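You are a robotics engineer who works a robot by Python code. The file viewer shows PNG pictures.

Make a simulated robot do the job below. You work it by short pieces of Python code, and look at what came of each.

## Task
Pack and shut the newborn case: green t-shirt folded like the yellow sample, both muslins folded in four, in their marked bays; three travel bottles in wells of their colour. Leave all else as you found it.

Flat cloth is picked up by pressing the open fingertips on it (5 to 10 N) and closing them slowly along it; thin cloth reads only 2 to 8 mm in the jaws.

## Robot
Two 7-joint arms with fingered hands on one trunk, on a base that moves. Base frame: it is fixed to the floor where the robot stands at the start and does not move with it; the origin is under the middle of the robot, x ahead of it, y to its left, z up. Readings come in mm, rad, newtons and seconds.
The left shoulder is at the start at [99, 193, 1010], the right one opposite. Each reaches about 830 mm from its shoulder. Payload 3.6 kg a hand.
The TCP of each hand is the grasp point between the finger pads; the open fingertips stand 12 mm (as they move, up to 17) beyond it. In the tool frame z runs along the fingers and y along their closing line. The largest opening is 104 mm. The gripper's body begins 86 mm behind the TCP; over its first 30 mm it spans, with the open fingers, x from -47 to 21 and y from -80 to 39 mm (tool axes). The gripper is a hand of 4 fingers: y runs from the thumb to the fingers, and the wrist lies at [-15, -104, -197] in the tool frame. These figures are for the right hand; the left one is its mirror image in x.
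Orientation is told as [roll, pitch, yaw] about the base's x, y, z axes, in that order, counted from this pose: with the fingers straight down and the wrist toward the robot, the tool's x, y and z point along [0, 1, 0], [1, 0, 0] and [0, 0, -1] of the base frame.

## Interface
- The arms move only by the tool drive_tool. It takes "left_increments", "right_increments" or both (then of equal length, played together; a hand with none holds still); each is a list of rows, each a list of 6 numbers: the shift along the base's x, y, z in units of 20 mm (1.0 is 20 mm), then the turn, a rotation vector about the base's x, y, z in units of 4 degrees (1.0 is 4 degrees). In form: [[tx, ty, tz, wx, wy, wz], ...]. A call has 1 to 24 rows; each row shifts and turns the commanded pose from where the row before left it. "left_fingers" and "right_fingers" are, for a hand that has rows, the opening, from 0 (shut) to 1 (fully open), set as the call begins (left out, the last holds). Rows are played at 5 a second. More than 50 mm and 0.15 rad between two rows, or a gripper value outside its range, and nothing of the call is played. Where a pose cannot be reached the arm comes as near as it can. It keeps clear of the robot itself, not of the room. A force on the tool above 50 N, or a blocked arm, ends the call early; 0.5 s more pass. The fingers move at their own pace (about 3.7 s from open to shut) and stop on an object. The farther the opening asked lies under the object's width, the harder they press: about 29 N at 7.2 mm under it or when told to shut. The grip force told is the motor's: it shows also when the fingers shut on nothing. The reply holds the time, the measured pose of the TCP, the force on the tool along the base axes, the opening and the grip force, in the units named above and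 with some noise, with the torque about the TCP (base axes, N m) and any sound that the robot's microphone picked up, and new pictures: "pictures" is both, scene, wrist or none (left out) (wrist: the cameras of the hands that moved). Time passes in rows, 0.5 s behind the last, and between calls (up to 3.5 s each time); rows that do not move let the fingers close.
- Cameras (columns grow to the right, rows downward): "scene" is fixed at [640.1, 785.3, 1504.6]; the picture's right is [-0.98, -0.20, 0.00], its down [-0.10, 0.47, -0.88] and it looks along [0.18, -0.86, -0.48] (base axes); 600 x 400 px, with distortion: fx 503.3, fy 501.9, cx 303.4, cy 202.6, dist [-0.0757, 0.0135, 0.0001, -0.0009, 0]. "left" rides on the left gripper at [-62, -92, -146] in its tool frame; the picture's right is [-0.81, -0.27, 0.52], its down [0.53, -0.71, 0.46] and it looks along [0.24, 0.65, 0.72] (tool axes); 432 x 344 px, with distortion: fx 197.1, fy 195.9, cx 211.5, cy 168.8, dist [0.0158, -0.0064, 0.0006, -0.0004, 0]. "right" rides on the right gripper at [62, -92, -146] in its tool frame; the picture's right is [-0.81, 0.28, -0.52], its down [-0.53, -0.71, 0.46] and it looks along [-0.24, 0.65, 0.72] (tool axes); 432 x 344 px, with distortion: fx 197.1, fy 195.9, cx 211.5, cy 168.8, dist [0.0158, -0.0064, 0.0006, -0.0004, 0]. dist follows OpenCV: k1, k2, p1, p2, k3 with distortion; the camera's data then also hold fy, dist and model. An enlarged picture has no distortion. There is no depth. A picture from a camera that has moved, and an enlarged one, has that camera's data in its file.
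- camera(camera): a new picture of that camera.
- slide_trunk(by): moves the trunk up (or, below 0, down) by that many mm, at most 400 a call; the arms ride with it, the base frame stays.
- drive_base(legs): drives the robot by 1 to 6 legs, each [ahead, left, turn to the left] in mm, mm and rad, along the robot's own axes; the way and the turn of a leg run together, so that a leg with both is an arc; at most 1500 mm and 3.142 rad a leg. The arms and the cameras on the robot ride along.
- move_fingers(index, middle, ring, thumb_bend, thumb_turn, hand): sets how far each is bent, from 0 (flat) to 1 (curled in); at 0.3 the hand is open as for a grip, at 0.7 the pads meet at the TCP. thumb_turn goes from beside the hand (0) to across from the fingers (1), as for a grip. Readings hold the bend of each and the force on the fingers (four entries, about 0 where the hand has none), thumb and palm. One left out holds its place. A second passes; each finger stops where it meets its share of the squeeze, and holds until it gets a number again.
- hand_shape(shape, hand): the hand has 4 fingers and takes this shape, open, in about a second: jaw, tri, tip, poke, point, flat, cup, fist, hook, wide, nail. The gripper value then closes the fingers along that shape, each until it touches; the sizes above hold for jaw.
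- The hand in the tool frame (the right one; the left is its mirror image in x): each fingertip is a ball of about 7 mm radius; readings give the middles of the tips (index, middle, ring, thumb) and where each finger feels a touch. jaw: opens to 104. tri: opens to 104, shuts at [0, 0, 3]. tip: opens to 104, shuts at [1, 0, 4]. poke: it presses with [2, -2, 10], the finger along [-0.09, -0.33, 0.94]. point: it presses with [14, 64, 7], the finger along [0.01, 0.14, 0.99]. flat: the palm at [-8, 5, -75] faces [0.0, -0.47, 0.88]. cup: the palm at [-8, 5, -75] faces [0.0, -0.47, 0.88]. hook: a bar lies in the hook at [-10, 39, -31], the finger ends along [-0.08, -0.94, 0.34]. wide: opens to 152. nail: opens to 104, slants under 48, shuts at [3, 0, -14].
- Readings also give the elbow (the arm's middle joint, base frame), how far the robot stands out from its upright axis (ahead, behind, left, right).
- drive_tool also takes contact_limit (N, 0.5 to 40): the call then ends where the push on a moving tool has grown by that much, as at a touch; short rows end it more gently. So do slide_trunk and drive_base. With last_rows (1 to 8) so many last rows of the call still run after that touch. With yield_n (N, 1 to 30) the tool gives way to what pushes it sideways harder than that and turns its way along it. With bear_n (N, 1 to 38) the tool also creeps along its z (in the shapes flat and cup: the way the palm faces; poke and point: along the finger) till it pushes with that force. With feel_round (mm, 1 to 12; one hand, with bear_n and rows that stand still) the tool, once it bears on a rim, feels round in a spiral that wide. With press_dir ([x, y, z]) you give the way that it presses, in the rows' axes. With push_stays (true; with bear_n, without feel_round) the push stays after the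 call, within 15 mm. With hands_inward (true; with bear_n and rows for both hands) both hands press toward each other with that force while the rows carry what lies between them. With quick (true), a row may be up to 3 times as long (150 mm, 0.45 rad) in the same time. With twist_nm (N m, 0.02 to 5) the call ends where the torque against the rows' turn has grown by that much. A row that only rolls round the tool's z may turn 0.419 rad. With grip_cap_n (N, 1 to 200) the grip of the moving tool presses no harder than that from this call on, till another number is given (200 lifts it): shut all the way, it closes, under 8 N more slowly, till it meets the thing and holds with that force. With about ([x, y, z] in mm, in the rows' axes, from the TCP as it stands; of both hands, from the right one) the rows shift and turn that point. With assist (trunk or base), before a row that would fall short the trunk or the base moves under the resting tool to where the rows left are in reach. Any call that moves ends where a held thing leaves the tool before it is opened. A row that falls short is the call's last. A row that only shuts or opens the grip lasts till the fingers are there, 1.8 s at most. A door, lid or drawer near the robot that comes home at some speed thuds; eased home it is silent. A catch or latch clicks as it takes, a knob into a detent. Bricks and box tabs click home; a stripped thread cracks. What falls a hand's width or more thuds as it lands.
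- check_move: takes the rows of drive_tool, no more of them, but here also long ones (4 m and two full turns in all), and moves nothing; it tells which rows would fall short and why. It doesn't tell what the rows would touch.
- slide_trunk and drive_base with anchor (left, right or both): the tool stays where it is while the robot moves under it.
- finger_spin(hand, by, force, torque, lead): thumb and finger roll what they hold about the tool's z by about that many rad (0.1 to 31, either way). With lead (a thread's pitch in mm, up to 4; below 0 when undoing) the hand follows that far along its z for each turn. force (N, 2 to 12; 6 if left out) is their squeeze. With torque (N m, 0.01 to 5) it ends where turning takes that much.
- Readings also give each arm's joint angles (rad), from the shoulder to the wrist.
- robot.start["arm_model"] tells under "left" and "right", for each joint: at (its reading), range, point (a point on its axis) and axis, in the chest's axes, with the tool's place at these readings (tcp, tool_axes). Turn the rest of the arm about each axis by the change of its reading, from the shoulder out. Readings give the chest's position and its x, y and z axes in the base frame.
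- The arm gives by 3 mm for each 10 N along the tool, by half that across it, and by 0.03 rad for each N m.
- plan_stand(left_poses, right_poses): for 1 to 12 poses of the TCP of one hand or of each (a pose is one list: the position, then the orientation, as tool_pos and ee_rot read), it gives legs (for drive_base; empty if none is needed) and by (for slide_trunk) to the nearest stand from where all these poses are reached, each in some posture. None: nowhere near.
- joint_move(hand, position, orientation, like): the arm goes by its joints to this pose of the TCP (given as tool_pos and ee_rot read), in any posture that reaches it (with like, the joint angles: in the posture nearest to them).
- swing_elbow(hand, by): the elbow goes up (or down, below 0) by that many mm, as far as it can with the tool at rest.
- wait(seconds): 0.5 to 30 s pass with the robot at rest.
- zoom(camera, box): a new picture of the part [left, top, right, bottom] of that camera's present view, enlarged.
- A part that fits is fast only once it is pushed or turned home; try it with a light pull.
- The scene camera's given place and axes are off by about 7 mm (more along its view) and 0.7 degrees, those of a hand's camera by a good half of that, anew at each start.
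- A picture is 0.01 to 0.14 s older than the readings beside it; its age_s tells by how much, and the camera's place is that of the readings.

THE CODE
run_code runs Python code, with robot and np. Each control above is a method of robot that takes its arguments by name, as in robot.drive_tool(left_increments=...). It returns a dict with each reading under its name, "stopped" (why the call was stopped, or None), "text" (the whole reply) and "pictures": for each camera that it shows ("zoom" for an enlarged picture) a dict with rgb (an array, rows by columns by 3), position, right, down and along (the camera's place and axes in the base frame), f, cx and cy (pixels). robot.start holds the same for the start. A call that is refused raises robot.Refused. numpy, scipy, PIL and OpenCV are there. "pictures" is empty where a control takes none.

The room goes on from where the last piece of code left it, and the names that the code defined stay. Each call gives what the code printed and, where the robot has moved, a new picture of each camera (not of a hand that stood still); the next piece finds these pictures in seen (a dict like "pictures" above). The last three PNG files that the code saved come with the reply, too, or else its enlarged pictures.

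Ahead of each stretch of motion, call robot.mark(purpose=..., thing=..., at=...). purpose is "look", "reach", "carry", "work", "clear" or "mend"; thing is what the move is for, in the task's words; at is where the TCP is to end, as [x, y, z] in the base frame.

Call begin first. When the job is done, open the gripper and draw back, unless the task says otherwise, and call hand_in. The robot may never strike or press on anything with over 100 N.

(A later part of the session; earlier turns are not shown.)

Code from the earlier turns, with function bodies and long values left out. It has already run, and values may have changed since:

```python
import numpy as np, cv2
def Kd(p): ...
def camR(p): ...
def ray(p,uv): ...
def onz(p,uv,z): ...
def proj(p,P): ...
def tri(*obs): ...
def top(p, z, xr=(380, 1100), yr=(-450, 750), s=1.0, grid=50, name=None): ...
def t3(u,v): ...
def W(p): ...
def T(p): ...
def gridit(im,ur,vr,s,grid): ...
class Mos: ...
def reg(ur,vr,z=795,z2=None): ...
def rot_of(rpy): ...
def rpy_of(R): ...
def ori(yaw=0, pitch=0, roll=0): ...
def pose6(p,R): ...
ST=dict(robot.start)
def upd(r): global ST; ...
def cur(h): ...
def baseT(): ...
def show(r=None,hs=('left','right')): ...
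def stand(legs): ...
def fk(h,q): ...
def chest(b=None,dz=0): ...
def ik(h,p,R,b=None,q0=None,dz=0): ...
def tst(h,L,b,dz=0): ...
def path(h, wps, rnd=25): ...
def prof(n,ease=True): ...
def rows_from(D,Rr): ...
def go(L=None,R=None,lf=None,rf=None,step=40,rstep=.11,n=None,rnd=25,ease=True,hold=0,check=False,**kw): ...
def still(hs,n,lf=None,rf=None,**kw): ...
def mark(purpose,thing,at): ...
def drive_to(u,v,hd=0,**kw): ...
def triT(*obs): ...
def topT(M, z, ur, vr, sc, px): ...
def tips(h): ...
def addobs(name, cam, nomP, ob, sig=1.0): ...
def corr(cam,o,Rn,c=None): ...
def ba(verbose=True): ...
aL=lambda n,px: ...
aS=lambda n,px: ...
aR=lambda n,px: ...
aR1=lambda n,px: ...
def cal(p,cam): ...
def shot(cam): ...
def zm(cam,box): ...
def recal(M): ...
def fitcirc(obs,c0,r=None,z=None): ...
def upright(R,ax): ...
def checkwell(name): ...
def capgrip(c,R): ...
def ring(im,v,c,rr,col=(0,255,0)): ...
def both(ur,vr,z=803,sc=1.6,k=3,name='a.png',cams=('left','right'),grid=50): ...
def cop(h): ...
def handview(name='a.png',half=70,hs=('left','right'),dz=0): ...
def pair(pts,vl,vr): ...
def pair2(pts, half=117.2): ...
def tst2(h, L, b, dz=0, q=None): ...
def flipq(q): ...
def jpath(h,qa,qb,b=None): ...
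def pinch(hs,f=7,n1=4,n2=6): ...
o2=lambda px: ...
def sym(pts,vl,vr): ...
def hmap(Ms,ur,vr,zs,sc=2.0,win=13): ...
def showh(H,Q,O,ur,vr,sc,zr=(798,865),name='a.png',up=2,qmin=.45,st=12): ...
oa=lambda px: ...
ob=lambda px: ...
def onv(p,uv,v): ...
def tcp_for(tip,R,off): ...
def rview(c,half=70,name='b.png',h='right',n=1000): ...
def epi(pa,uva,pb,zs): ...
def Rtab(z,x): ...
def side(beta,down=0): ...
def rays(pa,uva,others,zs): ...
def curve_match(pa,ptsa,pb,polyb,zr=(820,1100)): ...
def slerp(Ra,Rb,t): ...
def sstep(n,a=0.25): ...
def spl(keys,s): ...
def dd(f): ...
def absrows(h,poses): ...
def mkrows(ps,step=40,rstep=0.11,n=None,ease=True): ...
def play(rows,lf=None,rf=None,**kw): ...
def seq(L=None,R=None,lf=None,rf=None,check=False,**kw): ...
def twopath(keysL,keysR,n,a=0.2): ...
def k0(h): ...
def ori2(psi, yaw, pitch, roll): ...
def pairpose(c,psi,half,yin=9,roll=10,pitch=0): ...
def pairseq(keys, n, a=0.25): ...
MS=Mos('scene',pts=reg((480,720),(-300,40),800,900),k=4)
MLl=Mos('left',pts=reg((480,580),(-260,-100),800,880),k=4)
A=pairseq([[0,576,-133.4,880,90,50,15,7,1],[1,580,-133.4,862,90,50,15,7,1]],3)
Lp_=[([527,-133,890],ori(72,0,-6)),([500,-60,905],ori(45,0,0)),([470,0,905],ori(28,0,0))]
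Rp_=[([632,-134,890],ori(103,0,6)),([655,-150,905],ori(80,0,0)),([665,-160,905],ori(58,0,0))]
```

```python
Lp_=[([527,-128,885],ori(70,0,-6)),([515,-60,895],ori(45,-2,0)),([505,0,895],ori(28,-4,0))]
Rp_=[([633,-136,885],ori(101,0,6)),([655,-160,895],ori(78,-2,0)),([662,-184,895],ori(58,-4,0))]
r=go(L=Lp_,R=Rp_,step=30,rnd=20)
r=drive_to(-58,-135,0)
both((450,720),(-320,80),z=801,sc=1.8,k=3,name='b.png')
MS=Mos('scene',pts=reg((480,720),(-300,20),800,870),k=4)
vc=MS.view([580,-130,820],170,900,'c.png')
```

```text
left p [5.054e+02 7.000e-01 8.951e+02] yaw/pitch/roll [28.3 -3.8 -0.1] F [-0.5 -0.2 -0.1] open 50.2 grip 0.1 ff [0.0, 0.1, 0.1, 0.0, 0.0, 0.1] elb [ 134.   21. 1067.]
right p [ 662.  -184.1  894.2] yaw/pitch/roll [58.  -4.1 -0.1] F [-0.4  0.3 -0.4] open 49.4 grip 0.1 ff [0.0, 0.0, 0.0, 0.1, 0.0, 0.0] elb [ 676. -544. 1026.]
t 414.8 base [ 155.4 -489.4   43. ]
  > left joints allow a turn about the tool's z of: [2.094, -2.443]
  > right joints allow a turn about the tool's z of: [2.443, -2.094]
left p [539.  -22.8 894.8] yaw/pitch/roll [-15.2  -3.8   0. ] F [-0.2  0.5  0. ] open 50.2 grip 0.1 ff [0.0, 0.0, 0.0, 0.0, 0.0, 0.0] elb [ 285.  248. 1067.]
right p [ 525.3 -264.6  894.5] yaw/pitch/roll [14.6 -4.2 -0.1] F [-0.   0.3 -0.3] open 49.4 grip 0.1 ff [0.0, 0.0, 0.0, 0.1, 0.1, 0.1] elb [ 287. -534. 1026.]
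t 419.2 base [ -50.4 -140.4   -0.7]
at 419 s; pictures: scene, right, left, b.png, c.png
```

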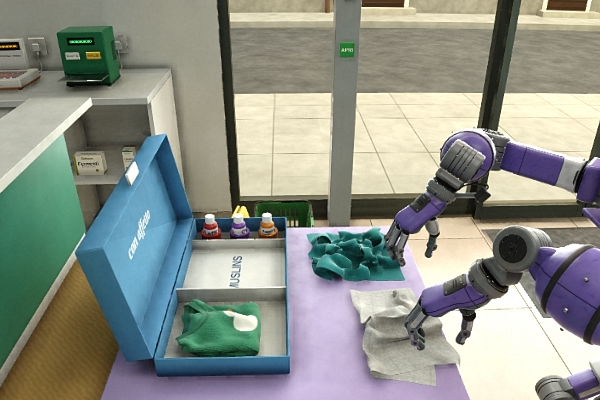

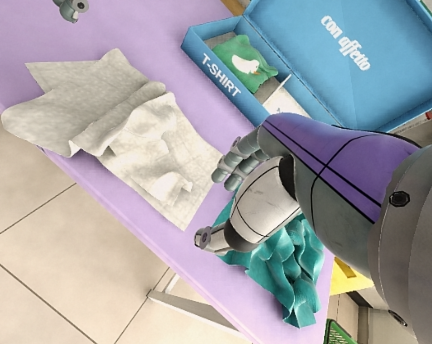

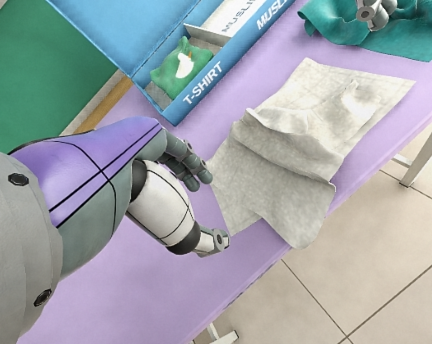

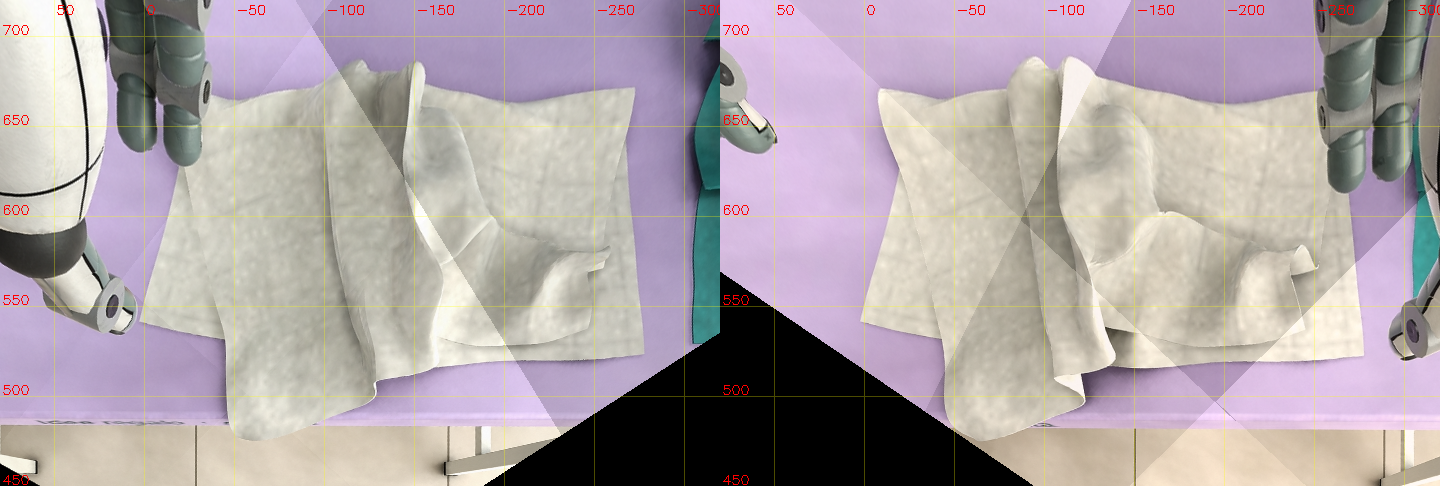

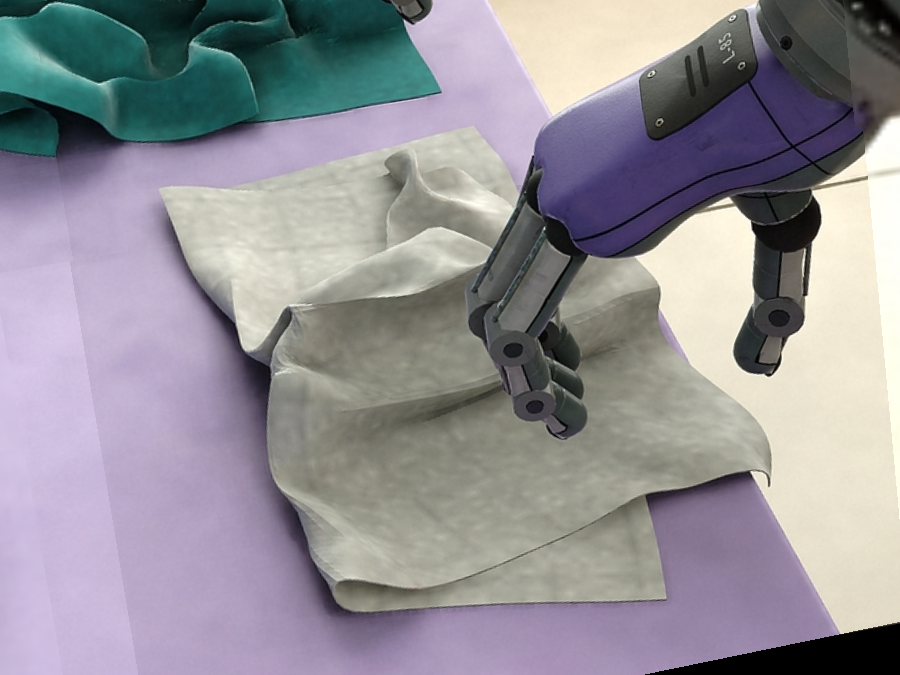

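```python
mark('reach','white muslin',[468,-8,816])
oL,oR=ori(-15,-8),ori(15,-8)
r=go(L=[([536,-16,850],oL),([536,-15.6,819],oL)],R=[([518,-264.4,850],oR),([518,-264.4,819],oR)],step=14,rnd=10)
r=still(('left','right'),3,bear_n=3)
print(tips('left').round(1),tips('right').round(1),cop('left'),cop('right'))
pl,pr=cur('left')[0],cur('right')[0]
s_=sstep(10,0.25)
r=seq([(pl+t*np.array([-68,8,0]),None) for t in s_],[(pr+t*np.array([-51,-4,0]),None) for t in s_],bear_n=3)
print(tips('left').round(1),tips('right').round(1))
both((430,680),(-320,80),z=800,sc=1.8,k=3,name='b.png')
handview('a.png',70)
```

```text
left p [535.6 -15.8 819.1] yaw/pitch/roll [-15.2  -8.   -0.3] F [-0.4  0.3  0.2] open 50.2 grip 0.2 ff [0.0, 0.1, 0.0, 0.0, 0.1, 0.0] elb [ 289.  248. 1038.]
right p [ 518.2 -264.1  819.1] yaw/pitch/roll [14.8 -8.1 -0.1] F [-0.6  0.6 -0.3] open 49.4 grip 0.2 ff [0.0, 0.1, 0.1, 0.0, 0.0, 0.1] elb [ 286. -534.  992.]
t 421.0 base [ -50.5 -140.2   -0.7]
  > left joints allow a turn about the tool's z of: [2.094, -2.443]
  > right joints allow a turn about the tool's z of: [2.618, -2.094]
left p [535.7 -16.  816.6] yaw/pitch/roll [-15.3  -7.7  -0.4] F [-0.2  0.3  3.1] open 50.2 grip 0.0 ff [0.0, 0.0, 0.0, 0.1, 0.0, 0.0] elb [ 290.  249. 1036.]
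right p [ 517.8 -263.9  817. ] yaw/pitch/roll [14.9 -7.9 -0.1] F [0.1 0.1 2.8] open 49.4 grip 0.0 ff [0.1, 0.0, 0.0, 0.0, 0.0, 0.0] elb [ 286. -534.  990.]
t 422.1 base [ -50.5 -140.2   -0.7]
  > left joints allow a turn about the tool's z of: [2.094, -2.443]
  > right joints allow a turn about the tool's z of: [2.618, -2.269]
[[563.8 -30.4 808.9]
 [568.7 -13.3 808.2]
 [573.4   2.1 812.5]
 [502.7  -7.3 818.6]] [[ 547.  -249.7  808.5]
 [ 550.5 -266.7  808.2]
 [ 556.3 -282.6  812.4]
 [ 485.3 -272.2  818.7]] [ 2.4 38.8] [-31.2  39.5]
left p [467.   -7.4 816.7] yaw/pitch/roll [-15.2  -7.7  -0.3] F [0.2 0.6 1.8] open 49.4 grip 0.1 ff [0.0, 0.0, 0.0, 0.0, 0.0, 0.0] elb [ 258.  282. 1033.]
right p [ 466.1 -267.7  817.7] yaw/pitch/roll [14.9 -7.8 -0.1] F [0.4 0.9 2.2] open 49.0 grip 0.0 ff [0.0, 0.0, 0.1, 0.0, 0.1, 0.1] elb [ 265. -557.  988.]
t 424.6 base [ -50.5 -140.2   -0.7]
  > left joints allow a turn about the tool's z of: [3.491, -2.618]
  > right joints allow a turn about the tool's z of: [2.618, -3.491]
[[495.1 -21.8 808.9]
 [499.3  -5.6 808.1]
 [504.7  10.8 812.6]
 [434.    1.3 818.7]] [[ 494.5 -254.1  807.8]
 [ 498.9 -270.6  809. ]
 [ 504.6 -286.4  813.1]
 [ 433.7 -276.1  819.4]]
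at 425 s; pictures: scene, right, left, b.png, a.png
```

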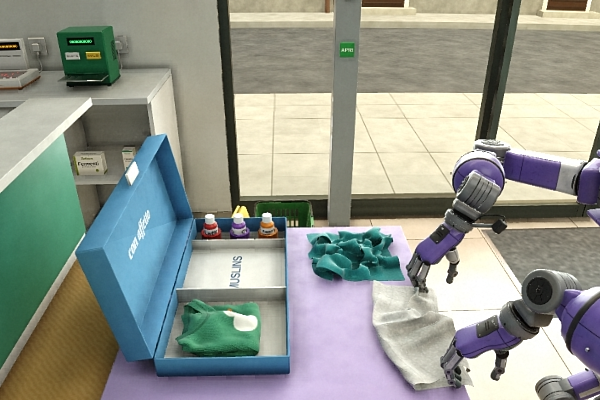

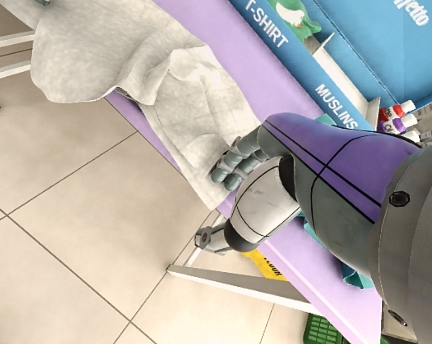

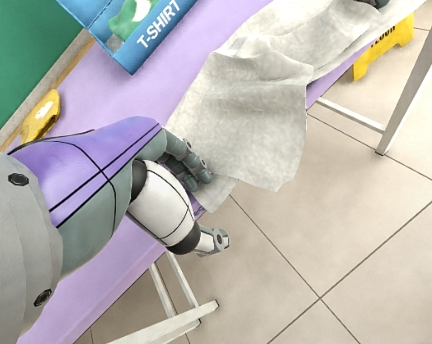

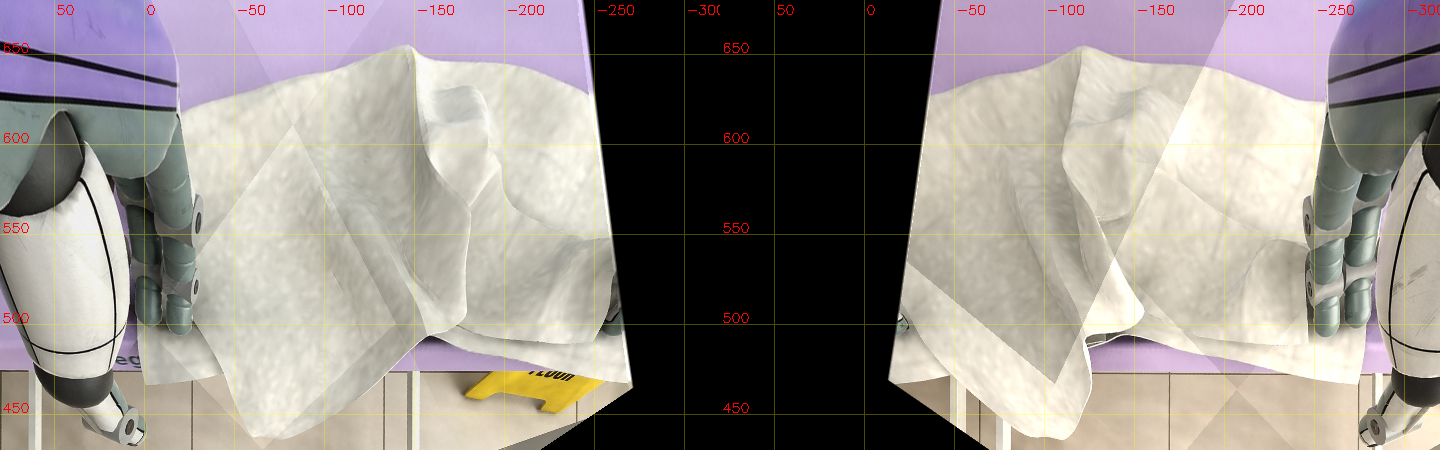

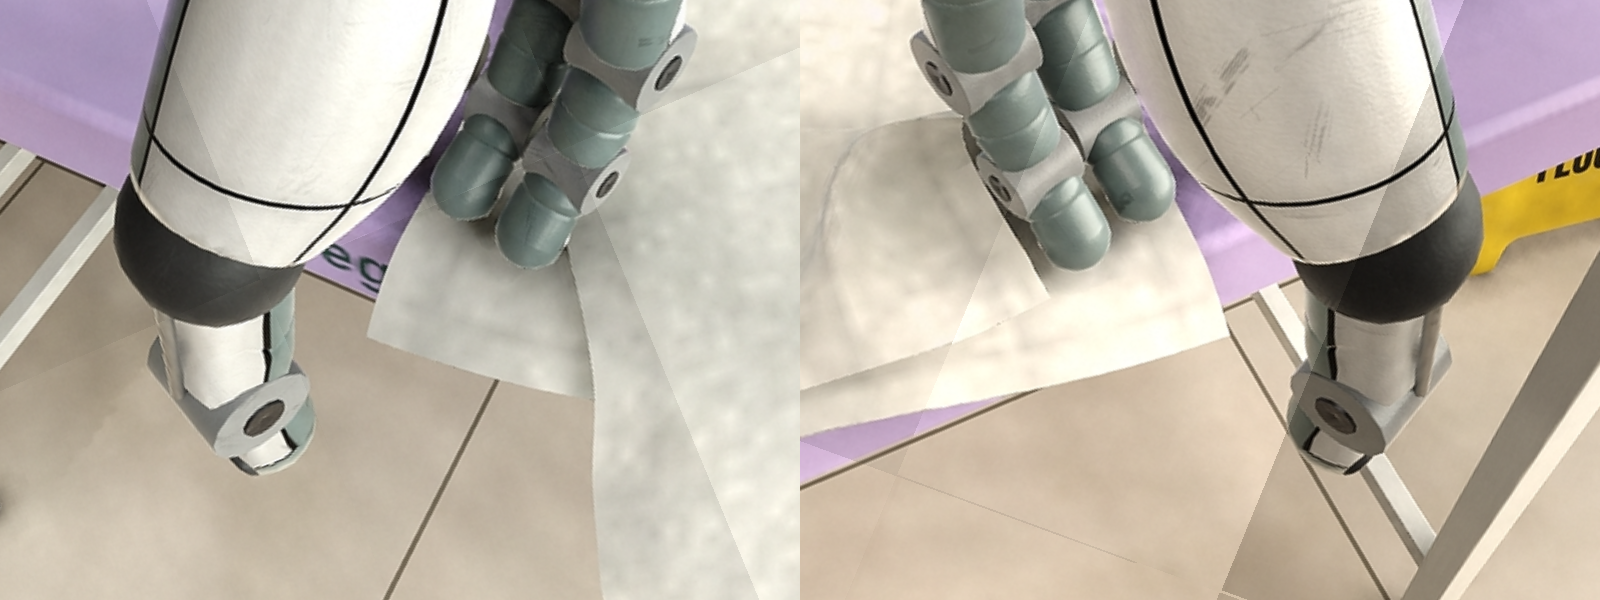

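```python
pl,pr=cur('left')[0],cur('right')[0]
r=seq([(pl+t*np.array([-9,1,0]),None) for t in (.35,.75,1)],[(pr+t*np.array([-9,0,0]),None) for t in (.35,.75,1)],bear_n=3)
def tabR(R): return np.array([T(R[:,i]) for i in range(3)]).T
def from_thumb(th,R,s):
    A=tabR(R); return np.array(th,float)+s*A[:,1]-2.7*A[:,2]
def scoop_in(h,v,yaw,P=42,n=12,uth=473,zth=766,op=62):
    p0,R0_=cur(h); s0=ST[h+'_opening']/2+7.3
    th0=p0-s0*tabR(R0_)[:,1]+2.7*tabR(R0_)[:,2]
    k=k0(h)
    K=spl([[0,*th0,k[4],k[5],s0],[.15,th0[0]+2,th0[1],th0[2]+1,k[4],k[5]+7,s0+3],[.45,436,(th0[1]+v)/2+3*np.sign(-yaw),792,yaw,24,op/2+7.3],[.72,449,v+5*np.sign(-yaw),zth+2,yaw,P-2,op/2+7.3],[1,uth,v,zth,yaw,P,op/2+7.3]],sstep(n,0.2))
    out=[]
    for q in K:
        R=ori(q[3],q[4]); out.append((from_thumb(q[:3],R,q[5]),R))
    return out
Lp_=scoop_in('left',-10,-17); Rp_=scoop_in('right',-262,17)
for p,R in Lp_:
    A=tabR(R); print(p.round(0),(p+38*A[:,1]+3.5*A[:,2]).round(0))
seq(Lp_,Rp_,check=True)
handview('a.png',70)
```

```text
left p [458.4  -6.9 816.6] yaw/pitch/roll [-15.3  -7.7  -0.3] F [0.5 0.3 2.5] open 50.5 grip 0.0 ff [0.1, 0.0, 0.0, 0.0, 0.0, 0.1] elb [ 254.  285. 1033.]
right p [ 457.4 -268.6  817.6] yaw/pitch/roll [14.8 -7.7 -0.1] F [0.9 0.6 3.6] open 50.2 grip 0.0 ff [0.0, 0.0, 0.0, 0.1, 0.1, 0.1] elb [ 262. -560.  988.]
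t 426.0 base [ -50.5 -140.2   -0.7]
  > left joints allow a turn about the tool's z of: [3.491, -2.618]
  > right joints allow a turn about the tool's z of: [2.618, -3.491]
[460.  -7. 818.] [496. -17. 810.]
[462.  -8. 820.] [498. -17. 814.]
[465.  -8. 822.] [501. -18. 820.]
[467.  -9. 819.] [503. -20. 823.]
[468. -11. 813.] [503. -21. 823.]
[469. -11. 807.] [503. -22. 822.]
[471. -12. 800.] [503. -22. 819.]
[474. -13. 795.] [505. -22. 817.]
[481. -14. 794.] [510. -23. 816.]
[489. -16. 794.] [518. -25. 816.]
[495. -17. 794.] [524. -26. 816.]
[498. -18. 794.] [528. -27. 816.]
left 12 max step 8.1 max rot 0.157
right 12 max step 8.1 max rot 0.158
every row is in reach
at 426 s; pictures: scene, right, left, a.png
```

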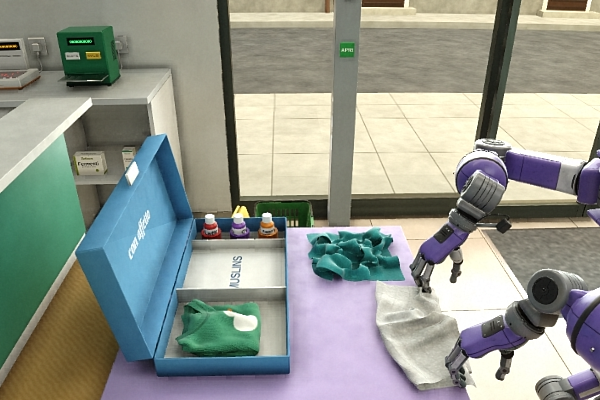

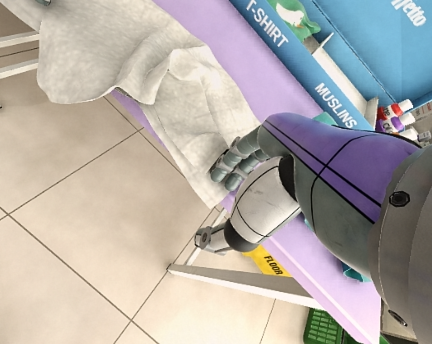

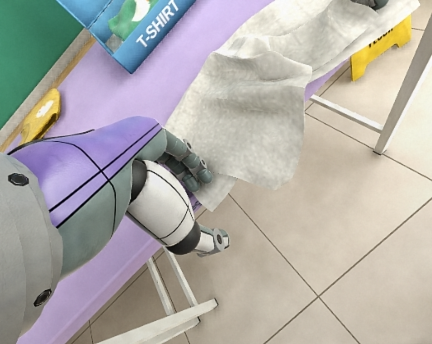

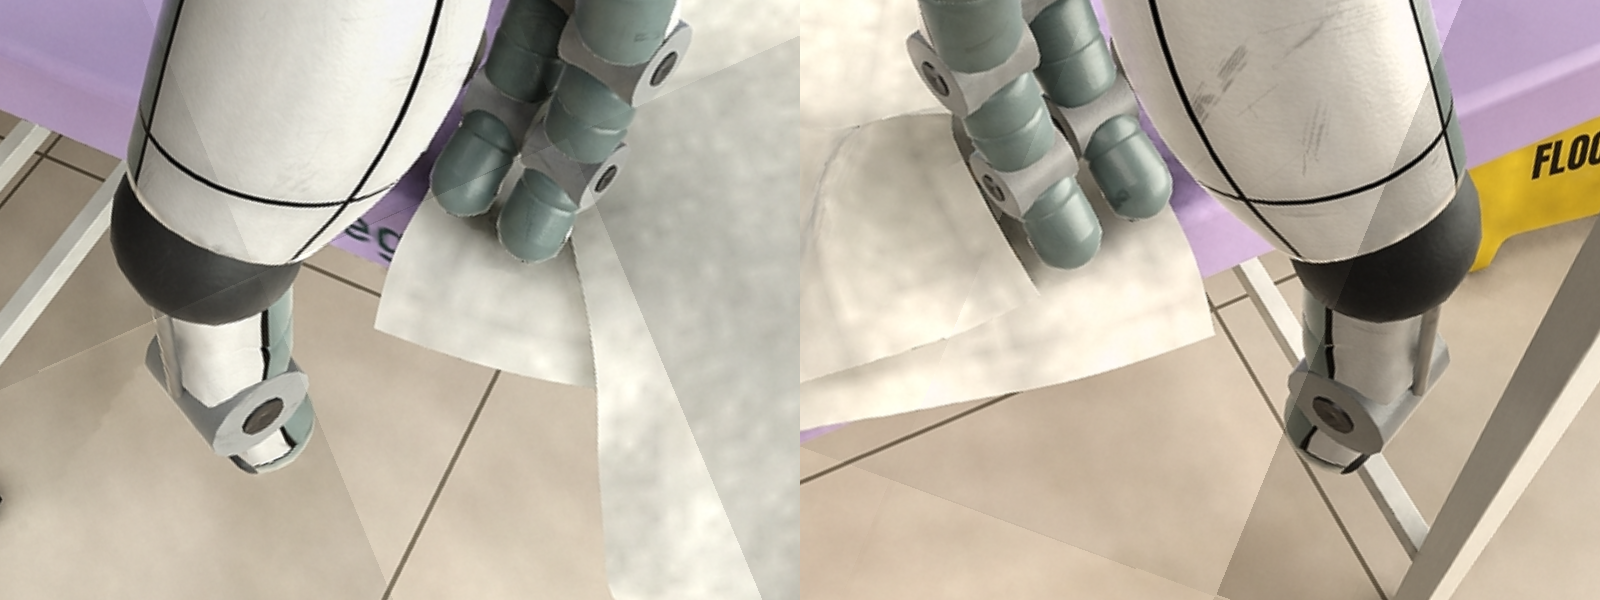

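```python
Lp_=scoop_in('left',-10,-17,n=14); Rp_=scoop_in('right',-262,17,n=14)
for A_ in (Lp_,Rp_):
    for i,dz in enumerate((3,3,2,1)): A_[i]=(A_[i][0]+[0,0,dz],A_[i][1])
mark('reach','white muslin',[478,-12,809])
if seq(Lp_,Rp_,check=True):
    r=seq(Lp_,Rp_,lf=63,rf=63)
    print(tips('left').round(1),tips('right').round(1))
    handview('a.png',60)
    MRr=Mos('right',pts=reg((440,520),(-40,20),760,820),k=6)
    vb2=MRr.view([480,-10,790],55,700,'b.png')
    MLl=Mos('left',pts=reg((440,520),(-290,-230),760,820),k=6)
    va2=MLl.view([480,-262,790],55,700,'c.png')
```

```text
left 14 max step 6.9 max rot 0.136
right 14 max step 6.9 max rot 0.136
every row is in reach
left p [498.4 -16.8 792.7] yaw/pitch/roll [-17.   41.5   0.2] F [-0.2  0.1  0.3] open 62.7 grip 0.1 ff [0.0, 0.1, 0.1, 0.1, 0.0, 0.1] elb [199. 318. 947.]
right p [ 497.8 -254.1  792.4] yaw/pitch/roll [17.3 41.6 -0.2] F [2.3 0.6 2.3] open 63.5 grip 0.0 ff [0.0, 0.1, 0.1, 0.1, 0.0, 0.0] elb [ 187. -594.  904.]
t 429.4 base [ -50.5 -140.2   -0.7]
  > left joints allow a turn about the tool's z of: [5.411, -1.571]
  > right joints allow a turn about the tool's z of: [2.094, -5.411]
[[526.4 -30.8 815. ]
 [532.2 -15.7 815.6]
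 [534.1   2.  818.6]
 [470.9  -8.3 764. ]] [[ 525.9 -239.2  814.4]
 [ 531.2 -254.8  815.1]
 [ 533.6 -272.2  818.1]
 [ 471.5 -262.3  763.7]]
at 430 s; pictures: scene, right, left, a.png, b.png, c.png
```

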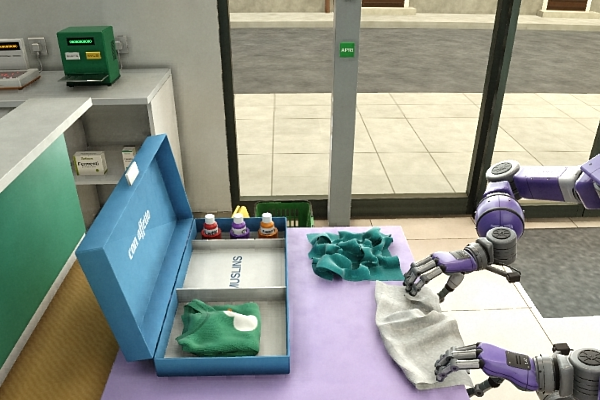

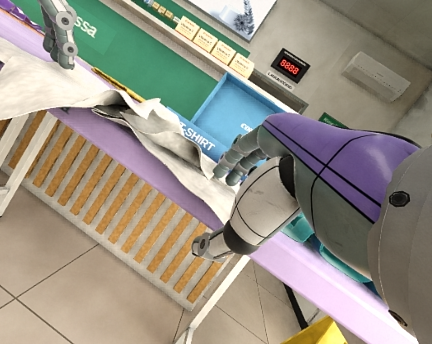

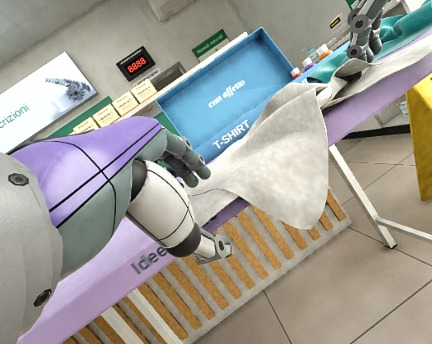

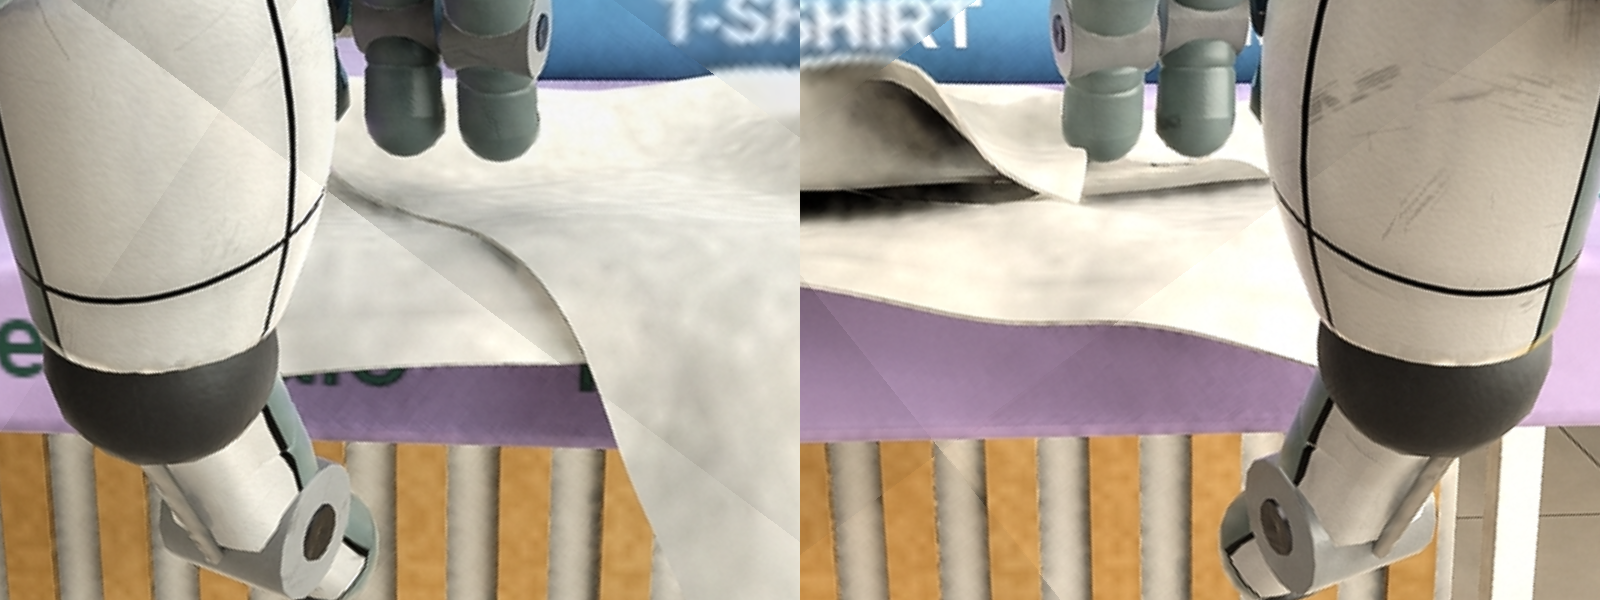

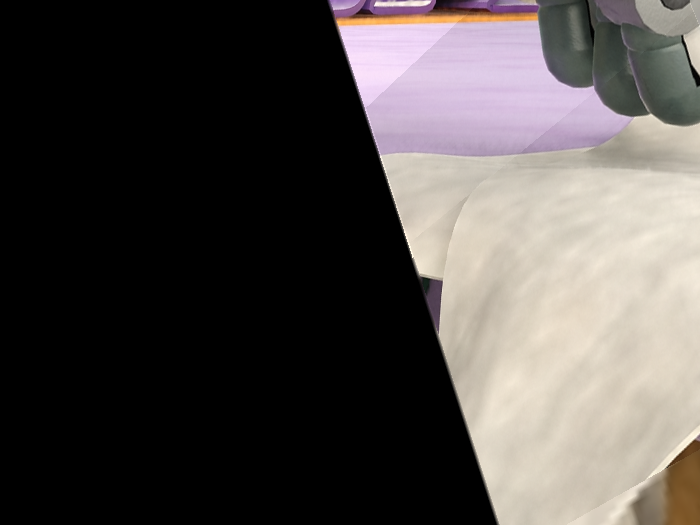

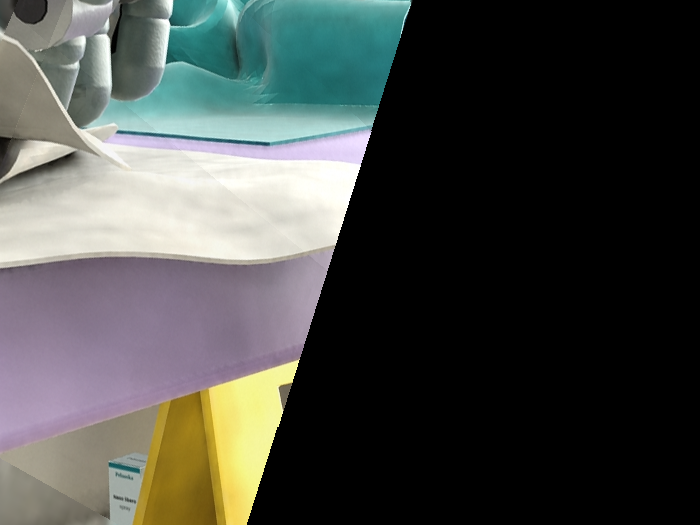

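```python
def scoop_close(h,v,yaw,P=42,uth=473,n=12):
    R=ori(yaw,P); s0=ST[h+'_opening']/2+7.3; out=[]
    zs=np.interp(np.arange(1,n+1),[0,1,2,3,4,6,9,n],[765,771,779,787,793,799,801,802])
    for i in range(1,n+1):
        s=max(7.5,s0-2.7*(i+0.3))
        out.append((from_thumb([uth+(1 if i>8 else 0),v,zs[i-1]],R,s),R))
    return out+[out[-1]]*2
Lp_=scoop_close('left',-11,-17); Rp_=scoop_close('right',-261,17)
if seq(Lp_,Rp_,check=True):
    r=seq(Lp_,Rp_,lf=0,rf=0)
    print(tips('left').round(1),tips('right').round(1))
    handview('a.png',50)
```

```text
left 14 max step 6.5 max rot 0.01
right 14 max step 6.5 max rot 0.008
every row is in reach
left p [477.3 -12.3 810.9] yaw/pitch/roll [-16.9  42.3  -0.1] F [-0.2  0.1  4.4] open 0.0 grip 28.9 ff [0.0, 0.1, 0.0, 0.0, 0.0, 0.1] elb [182. 327. 953.]
right p [ 478.  -259.   810.9] yaw/pitch/roll [17.2 42.5  0.1] F [3.3 1.  6.8] open 0.0 grip 28.7 ff [0.0, 0.1, 0.1, 0.0, 0.1, 0.0] elb [ 176. -603.  916.]
t 432.7 base [ -50.5 -140.2   -0.7]
  > left joints allow a turn about the tool's z of: [1.222, -1.222]
  > right joints allow a turn about the tool's z of: [1.92, -1.396]
[[480.4 -20.4 810.4]
 [483.4  -3.9 809.7]
 [485.9  14.  811.1]
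 [474.3 -11.4 803.8]] [[ 482.1 -250.5  810. ]
 [ 485.  -268.3  807.2]
 [ 486.1 -285.9  810.9]
 [ 477.5 -259.   806.6]]
at 433 s; pictures: scene, right, left, a.png
```

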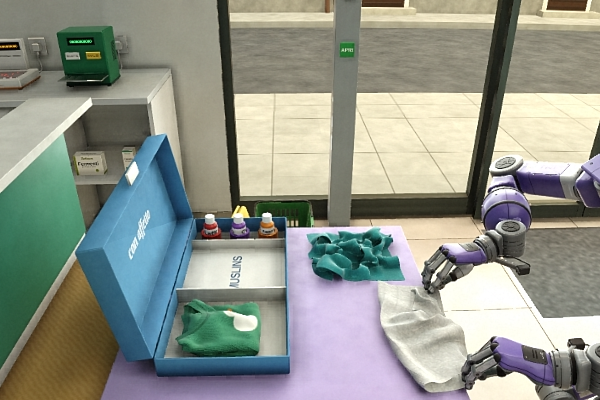

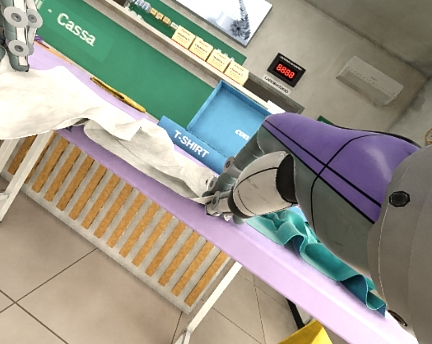

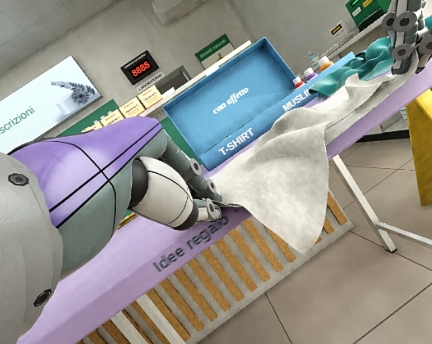

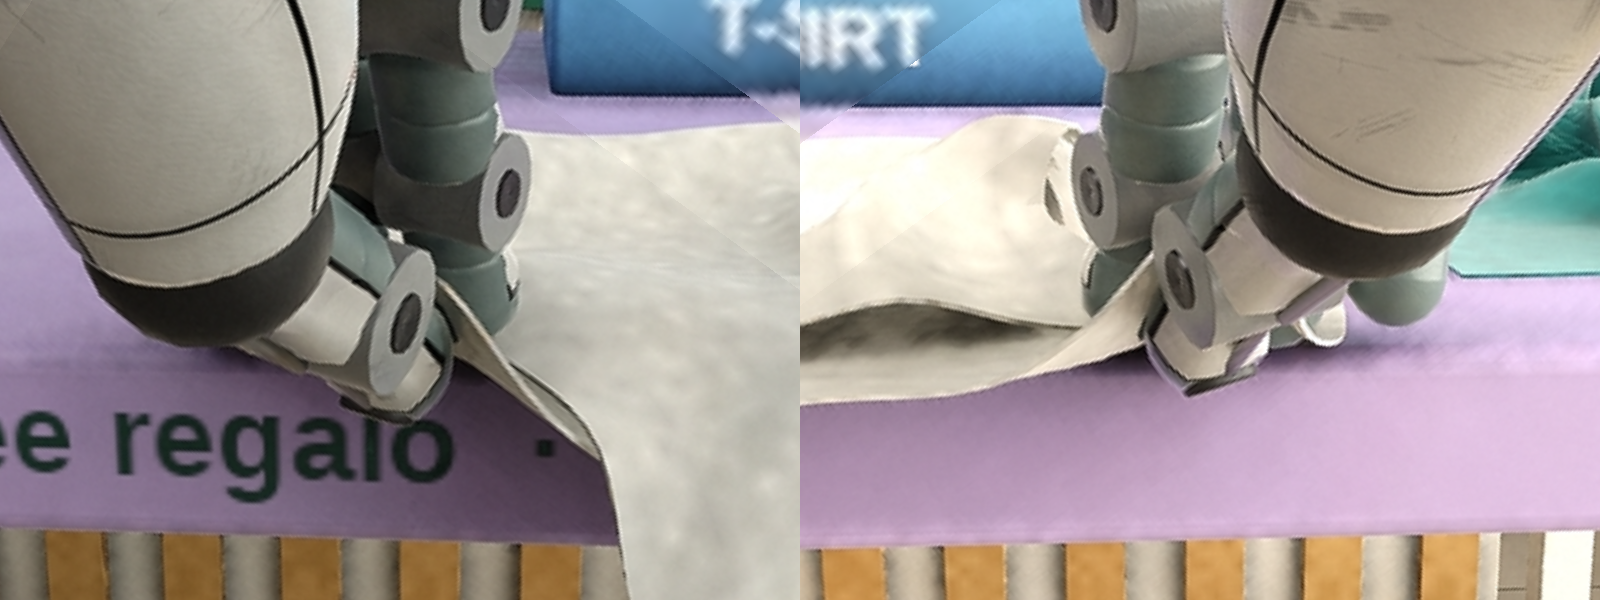

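```python
mark('work','white muslin',[440,12,1115])
kL=[k0('left'),[.15,476,-10,845,-17,38,0],[.5,470,2,950,-14,18,0],[.8,455,10,1055,-10,0,0],[1,440,12,1115,-8,-8,0]]
kR=[k0('right'),[.15,476,-260,845,17,38,0],[.5,470,-265,950,14,18,0],[.8,455,-268,1055,10,0,0],[1,440,-269,1115,8,-8,0]]
Lp_,Rp_=twopath(kL,kR,16,0.2)
if seq(Lp_,Rp_,check=True):
    r=seq(Lp_,Rp_)
    MS=Mos('scene',pts=reg((400,520),(-300,60),780,1130),k=3)
    vc=MS.view([450,-130,960],260,900,'c.png')
    handview('a.png',50)
```

```text
left 16 max step 27.5 max rot 0.086
right 16 max step 27.4 max rot 0.086
every row is in reach
left p [ 440.5   11.5 1113. ] yaw/pitch/roll [-7.8 -8.   0.1] F [-0.2 -0.9 -0.3] open 0.0 grip 28.9 ff [0.0, 0.1, 0.0, 0.0, 0.0, 0.0] elb [ 252.  240. 1153.]
right p [ 440.2 -269.  1112.6] yaw/pitch/roll [ 7.8 -8.4 -0.3] F [-0.3  1.5 -0.9] open 0.0 grip 29.1 ff [0.1, 0.1, 0.0, 0.0, 0.0, 0.0] elb [ 282. -496. 1136.]
t 436.9 base [ -50.5 -140.2   -0.7]
  > left joints allow a turn about the tool's z of: [1.745, -0.524]
  > right joints allow a turn about the tool's z of: [0.524, -1.745]
at 439 s; pictures: scene, right, left, c.png, a.png
```

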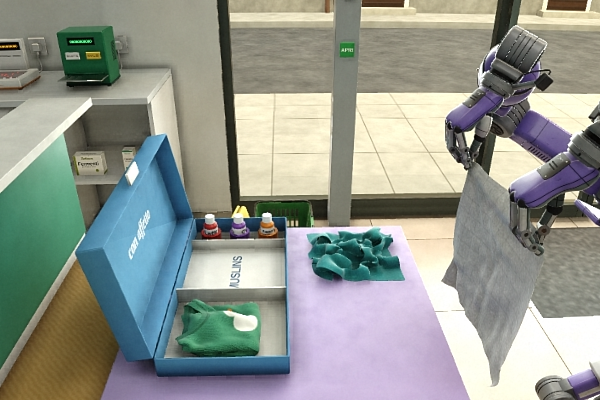

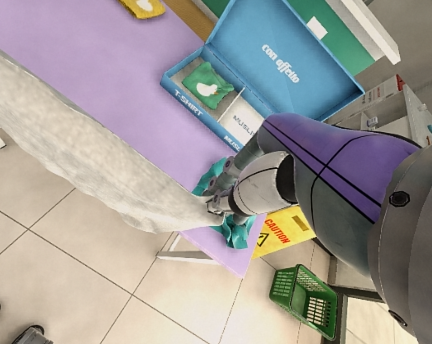

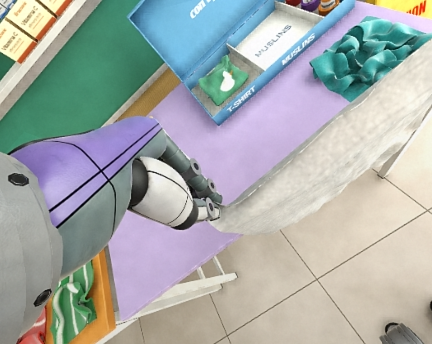

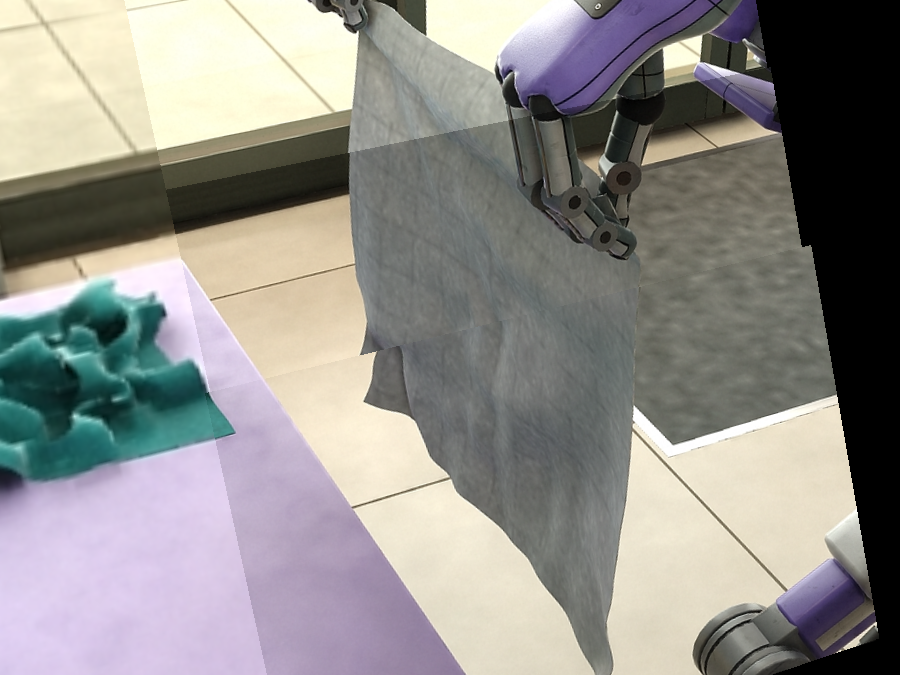

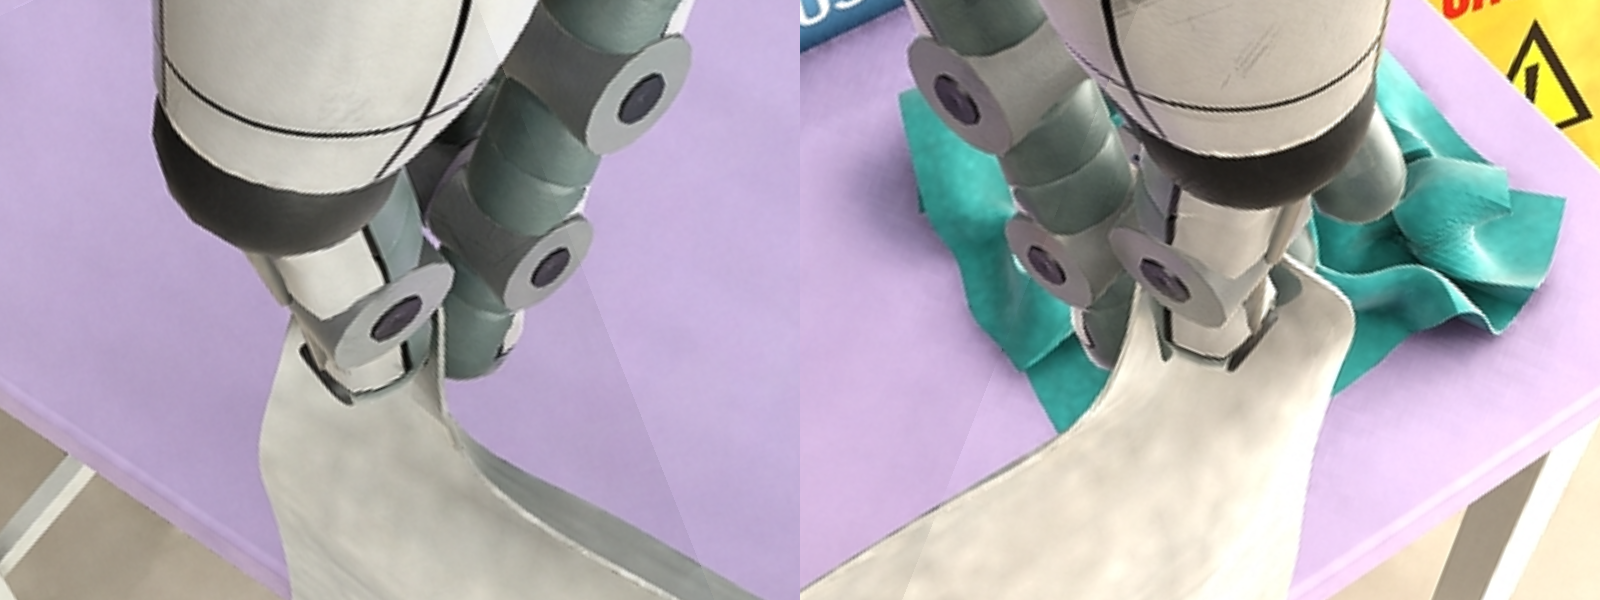

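```python
mark('work','white muslin',[690,24,925])
kL=[k0('left'),[1,436,24,1000,-8,-6,0]]
kR=[k0('right'),[1,436,-255,1000,8,-6,0]]
A=twopath(kL,kR,7)
if seq(*A,check=True):
    r=seq(*A)
    kL=[k0('left'),[.3,505,24,940,-8,2,0],[.65,600,24,905,-8,10,0],[1,695,24,905,-8,16,0]]
    kR=[k0('right'),[.3,505,-255,940,8,2,0],[.65,600,-255,905,8,10,0],[1,695,-255,905,8,16,0]]
    A=twopath(kL,kR,16,0.18)
    if seq(*A,check=True): r=seq(*A)
both((420,760),(-320,80),z=800,sc=1.8,k=3,name='b.png')
MS=Mos('scene',pts=reg((440,720),(-300,40),760,900),k=4)
vc=MS.view([570,-110,810],200,900,'c.png')
```

```text
left 7 max step 19.6 max rot 0.006
right 7 max step 19.5 max rot 0.007
every row is in reach
left p [ 435.6   24.4 1000.2] yaw/pitch/roll [-7.9 -6.4 -0.1] F [-0.2 -0.3  0. ] open 0.0 grip 29.4 ff [0.0, 0.0, 0.0, 0.0, 0.0, 0.0] elb [ 234.  288. 1094.]
right p [ 435.6 -255.3 1000.1] yaw/pitch/roll [ 8.  -6.1 -0.2] F [-0.2  1.4 -0.2] open 0.0 grip 29.2 ff [0.0, 0.1, 0.1, 0.0, 0.0, 0.0] elb [ 275. -532. 1089.]
t 441.3 base [ -50.5 -140.2   -0.7]
  > left joints allow a turn about the tool's z of: [2.443, -1.222]
  > right joints allow a turn about the tool's z of: [1.396, -2.443]
left 16 max step 22.6 max rot 0.036
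right 16 max step 22.6 max rot 0.034
every row is in reach
left p [695.4  23.5 905.3] yaw/pitch/roll [-8.4 16.3  0.2] F [-0.5 -0.4  0. ] open 0.0 grip 28.8 ff [0.1, 0.0, 0.1, 0.1, 0.0, 0.0] elb [ 308.  224. 1028.]
right p [ 695.6 -255.7  904.7] yaw/pitch/roll [ 8.2 15.9  0. ] F [0.9 1.  1.1] open 0.0 grip 28.8 ff [0.0, 0.0, 0.0, 0.1, 0.0, 0.0] elb [ 325. -474. 1014.]
t 445.1 base [ -50.5 -140.2   -0.7]
  > left joints allow a turn about the tool's z of: [1.222, -1.745]
  > right joints allow a turn about the tool's z of: [1.571, -1.222]
at 447 s; pictures: scene, right, left, b.png, c.png
```

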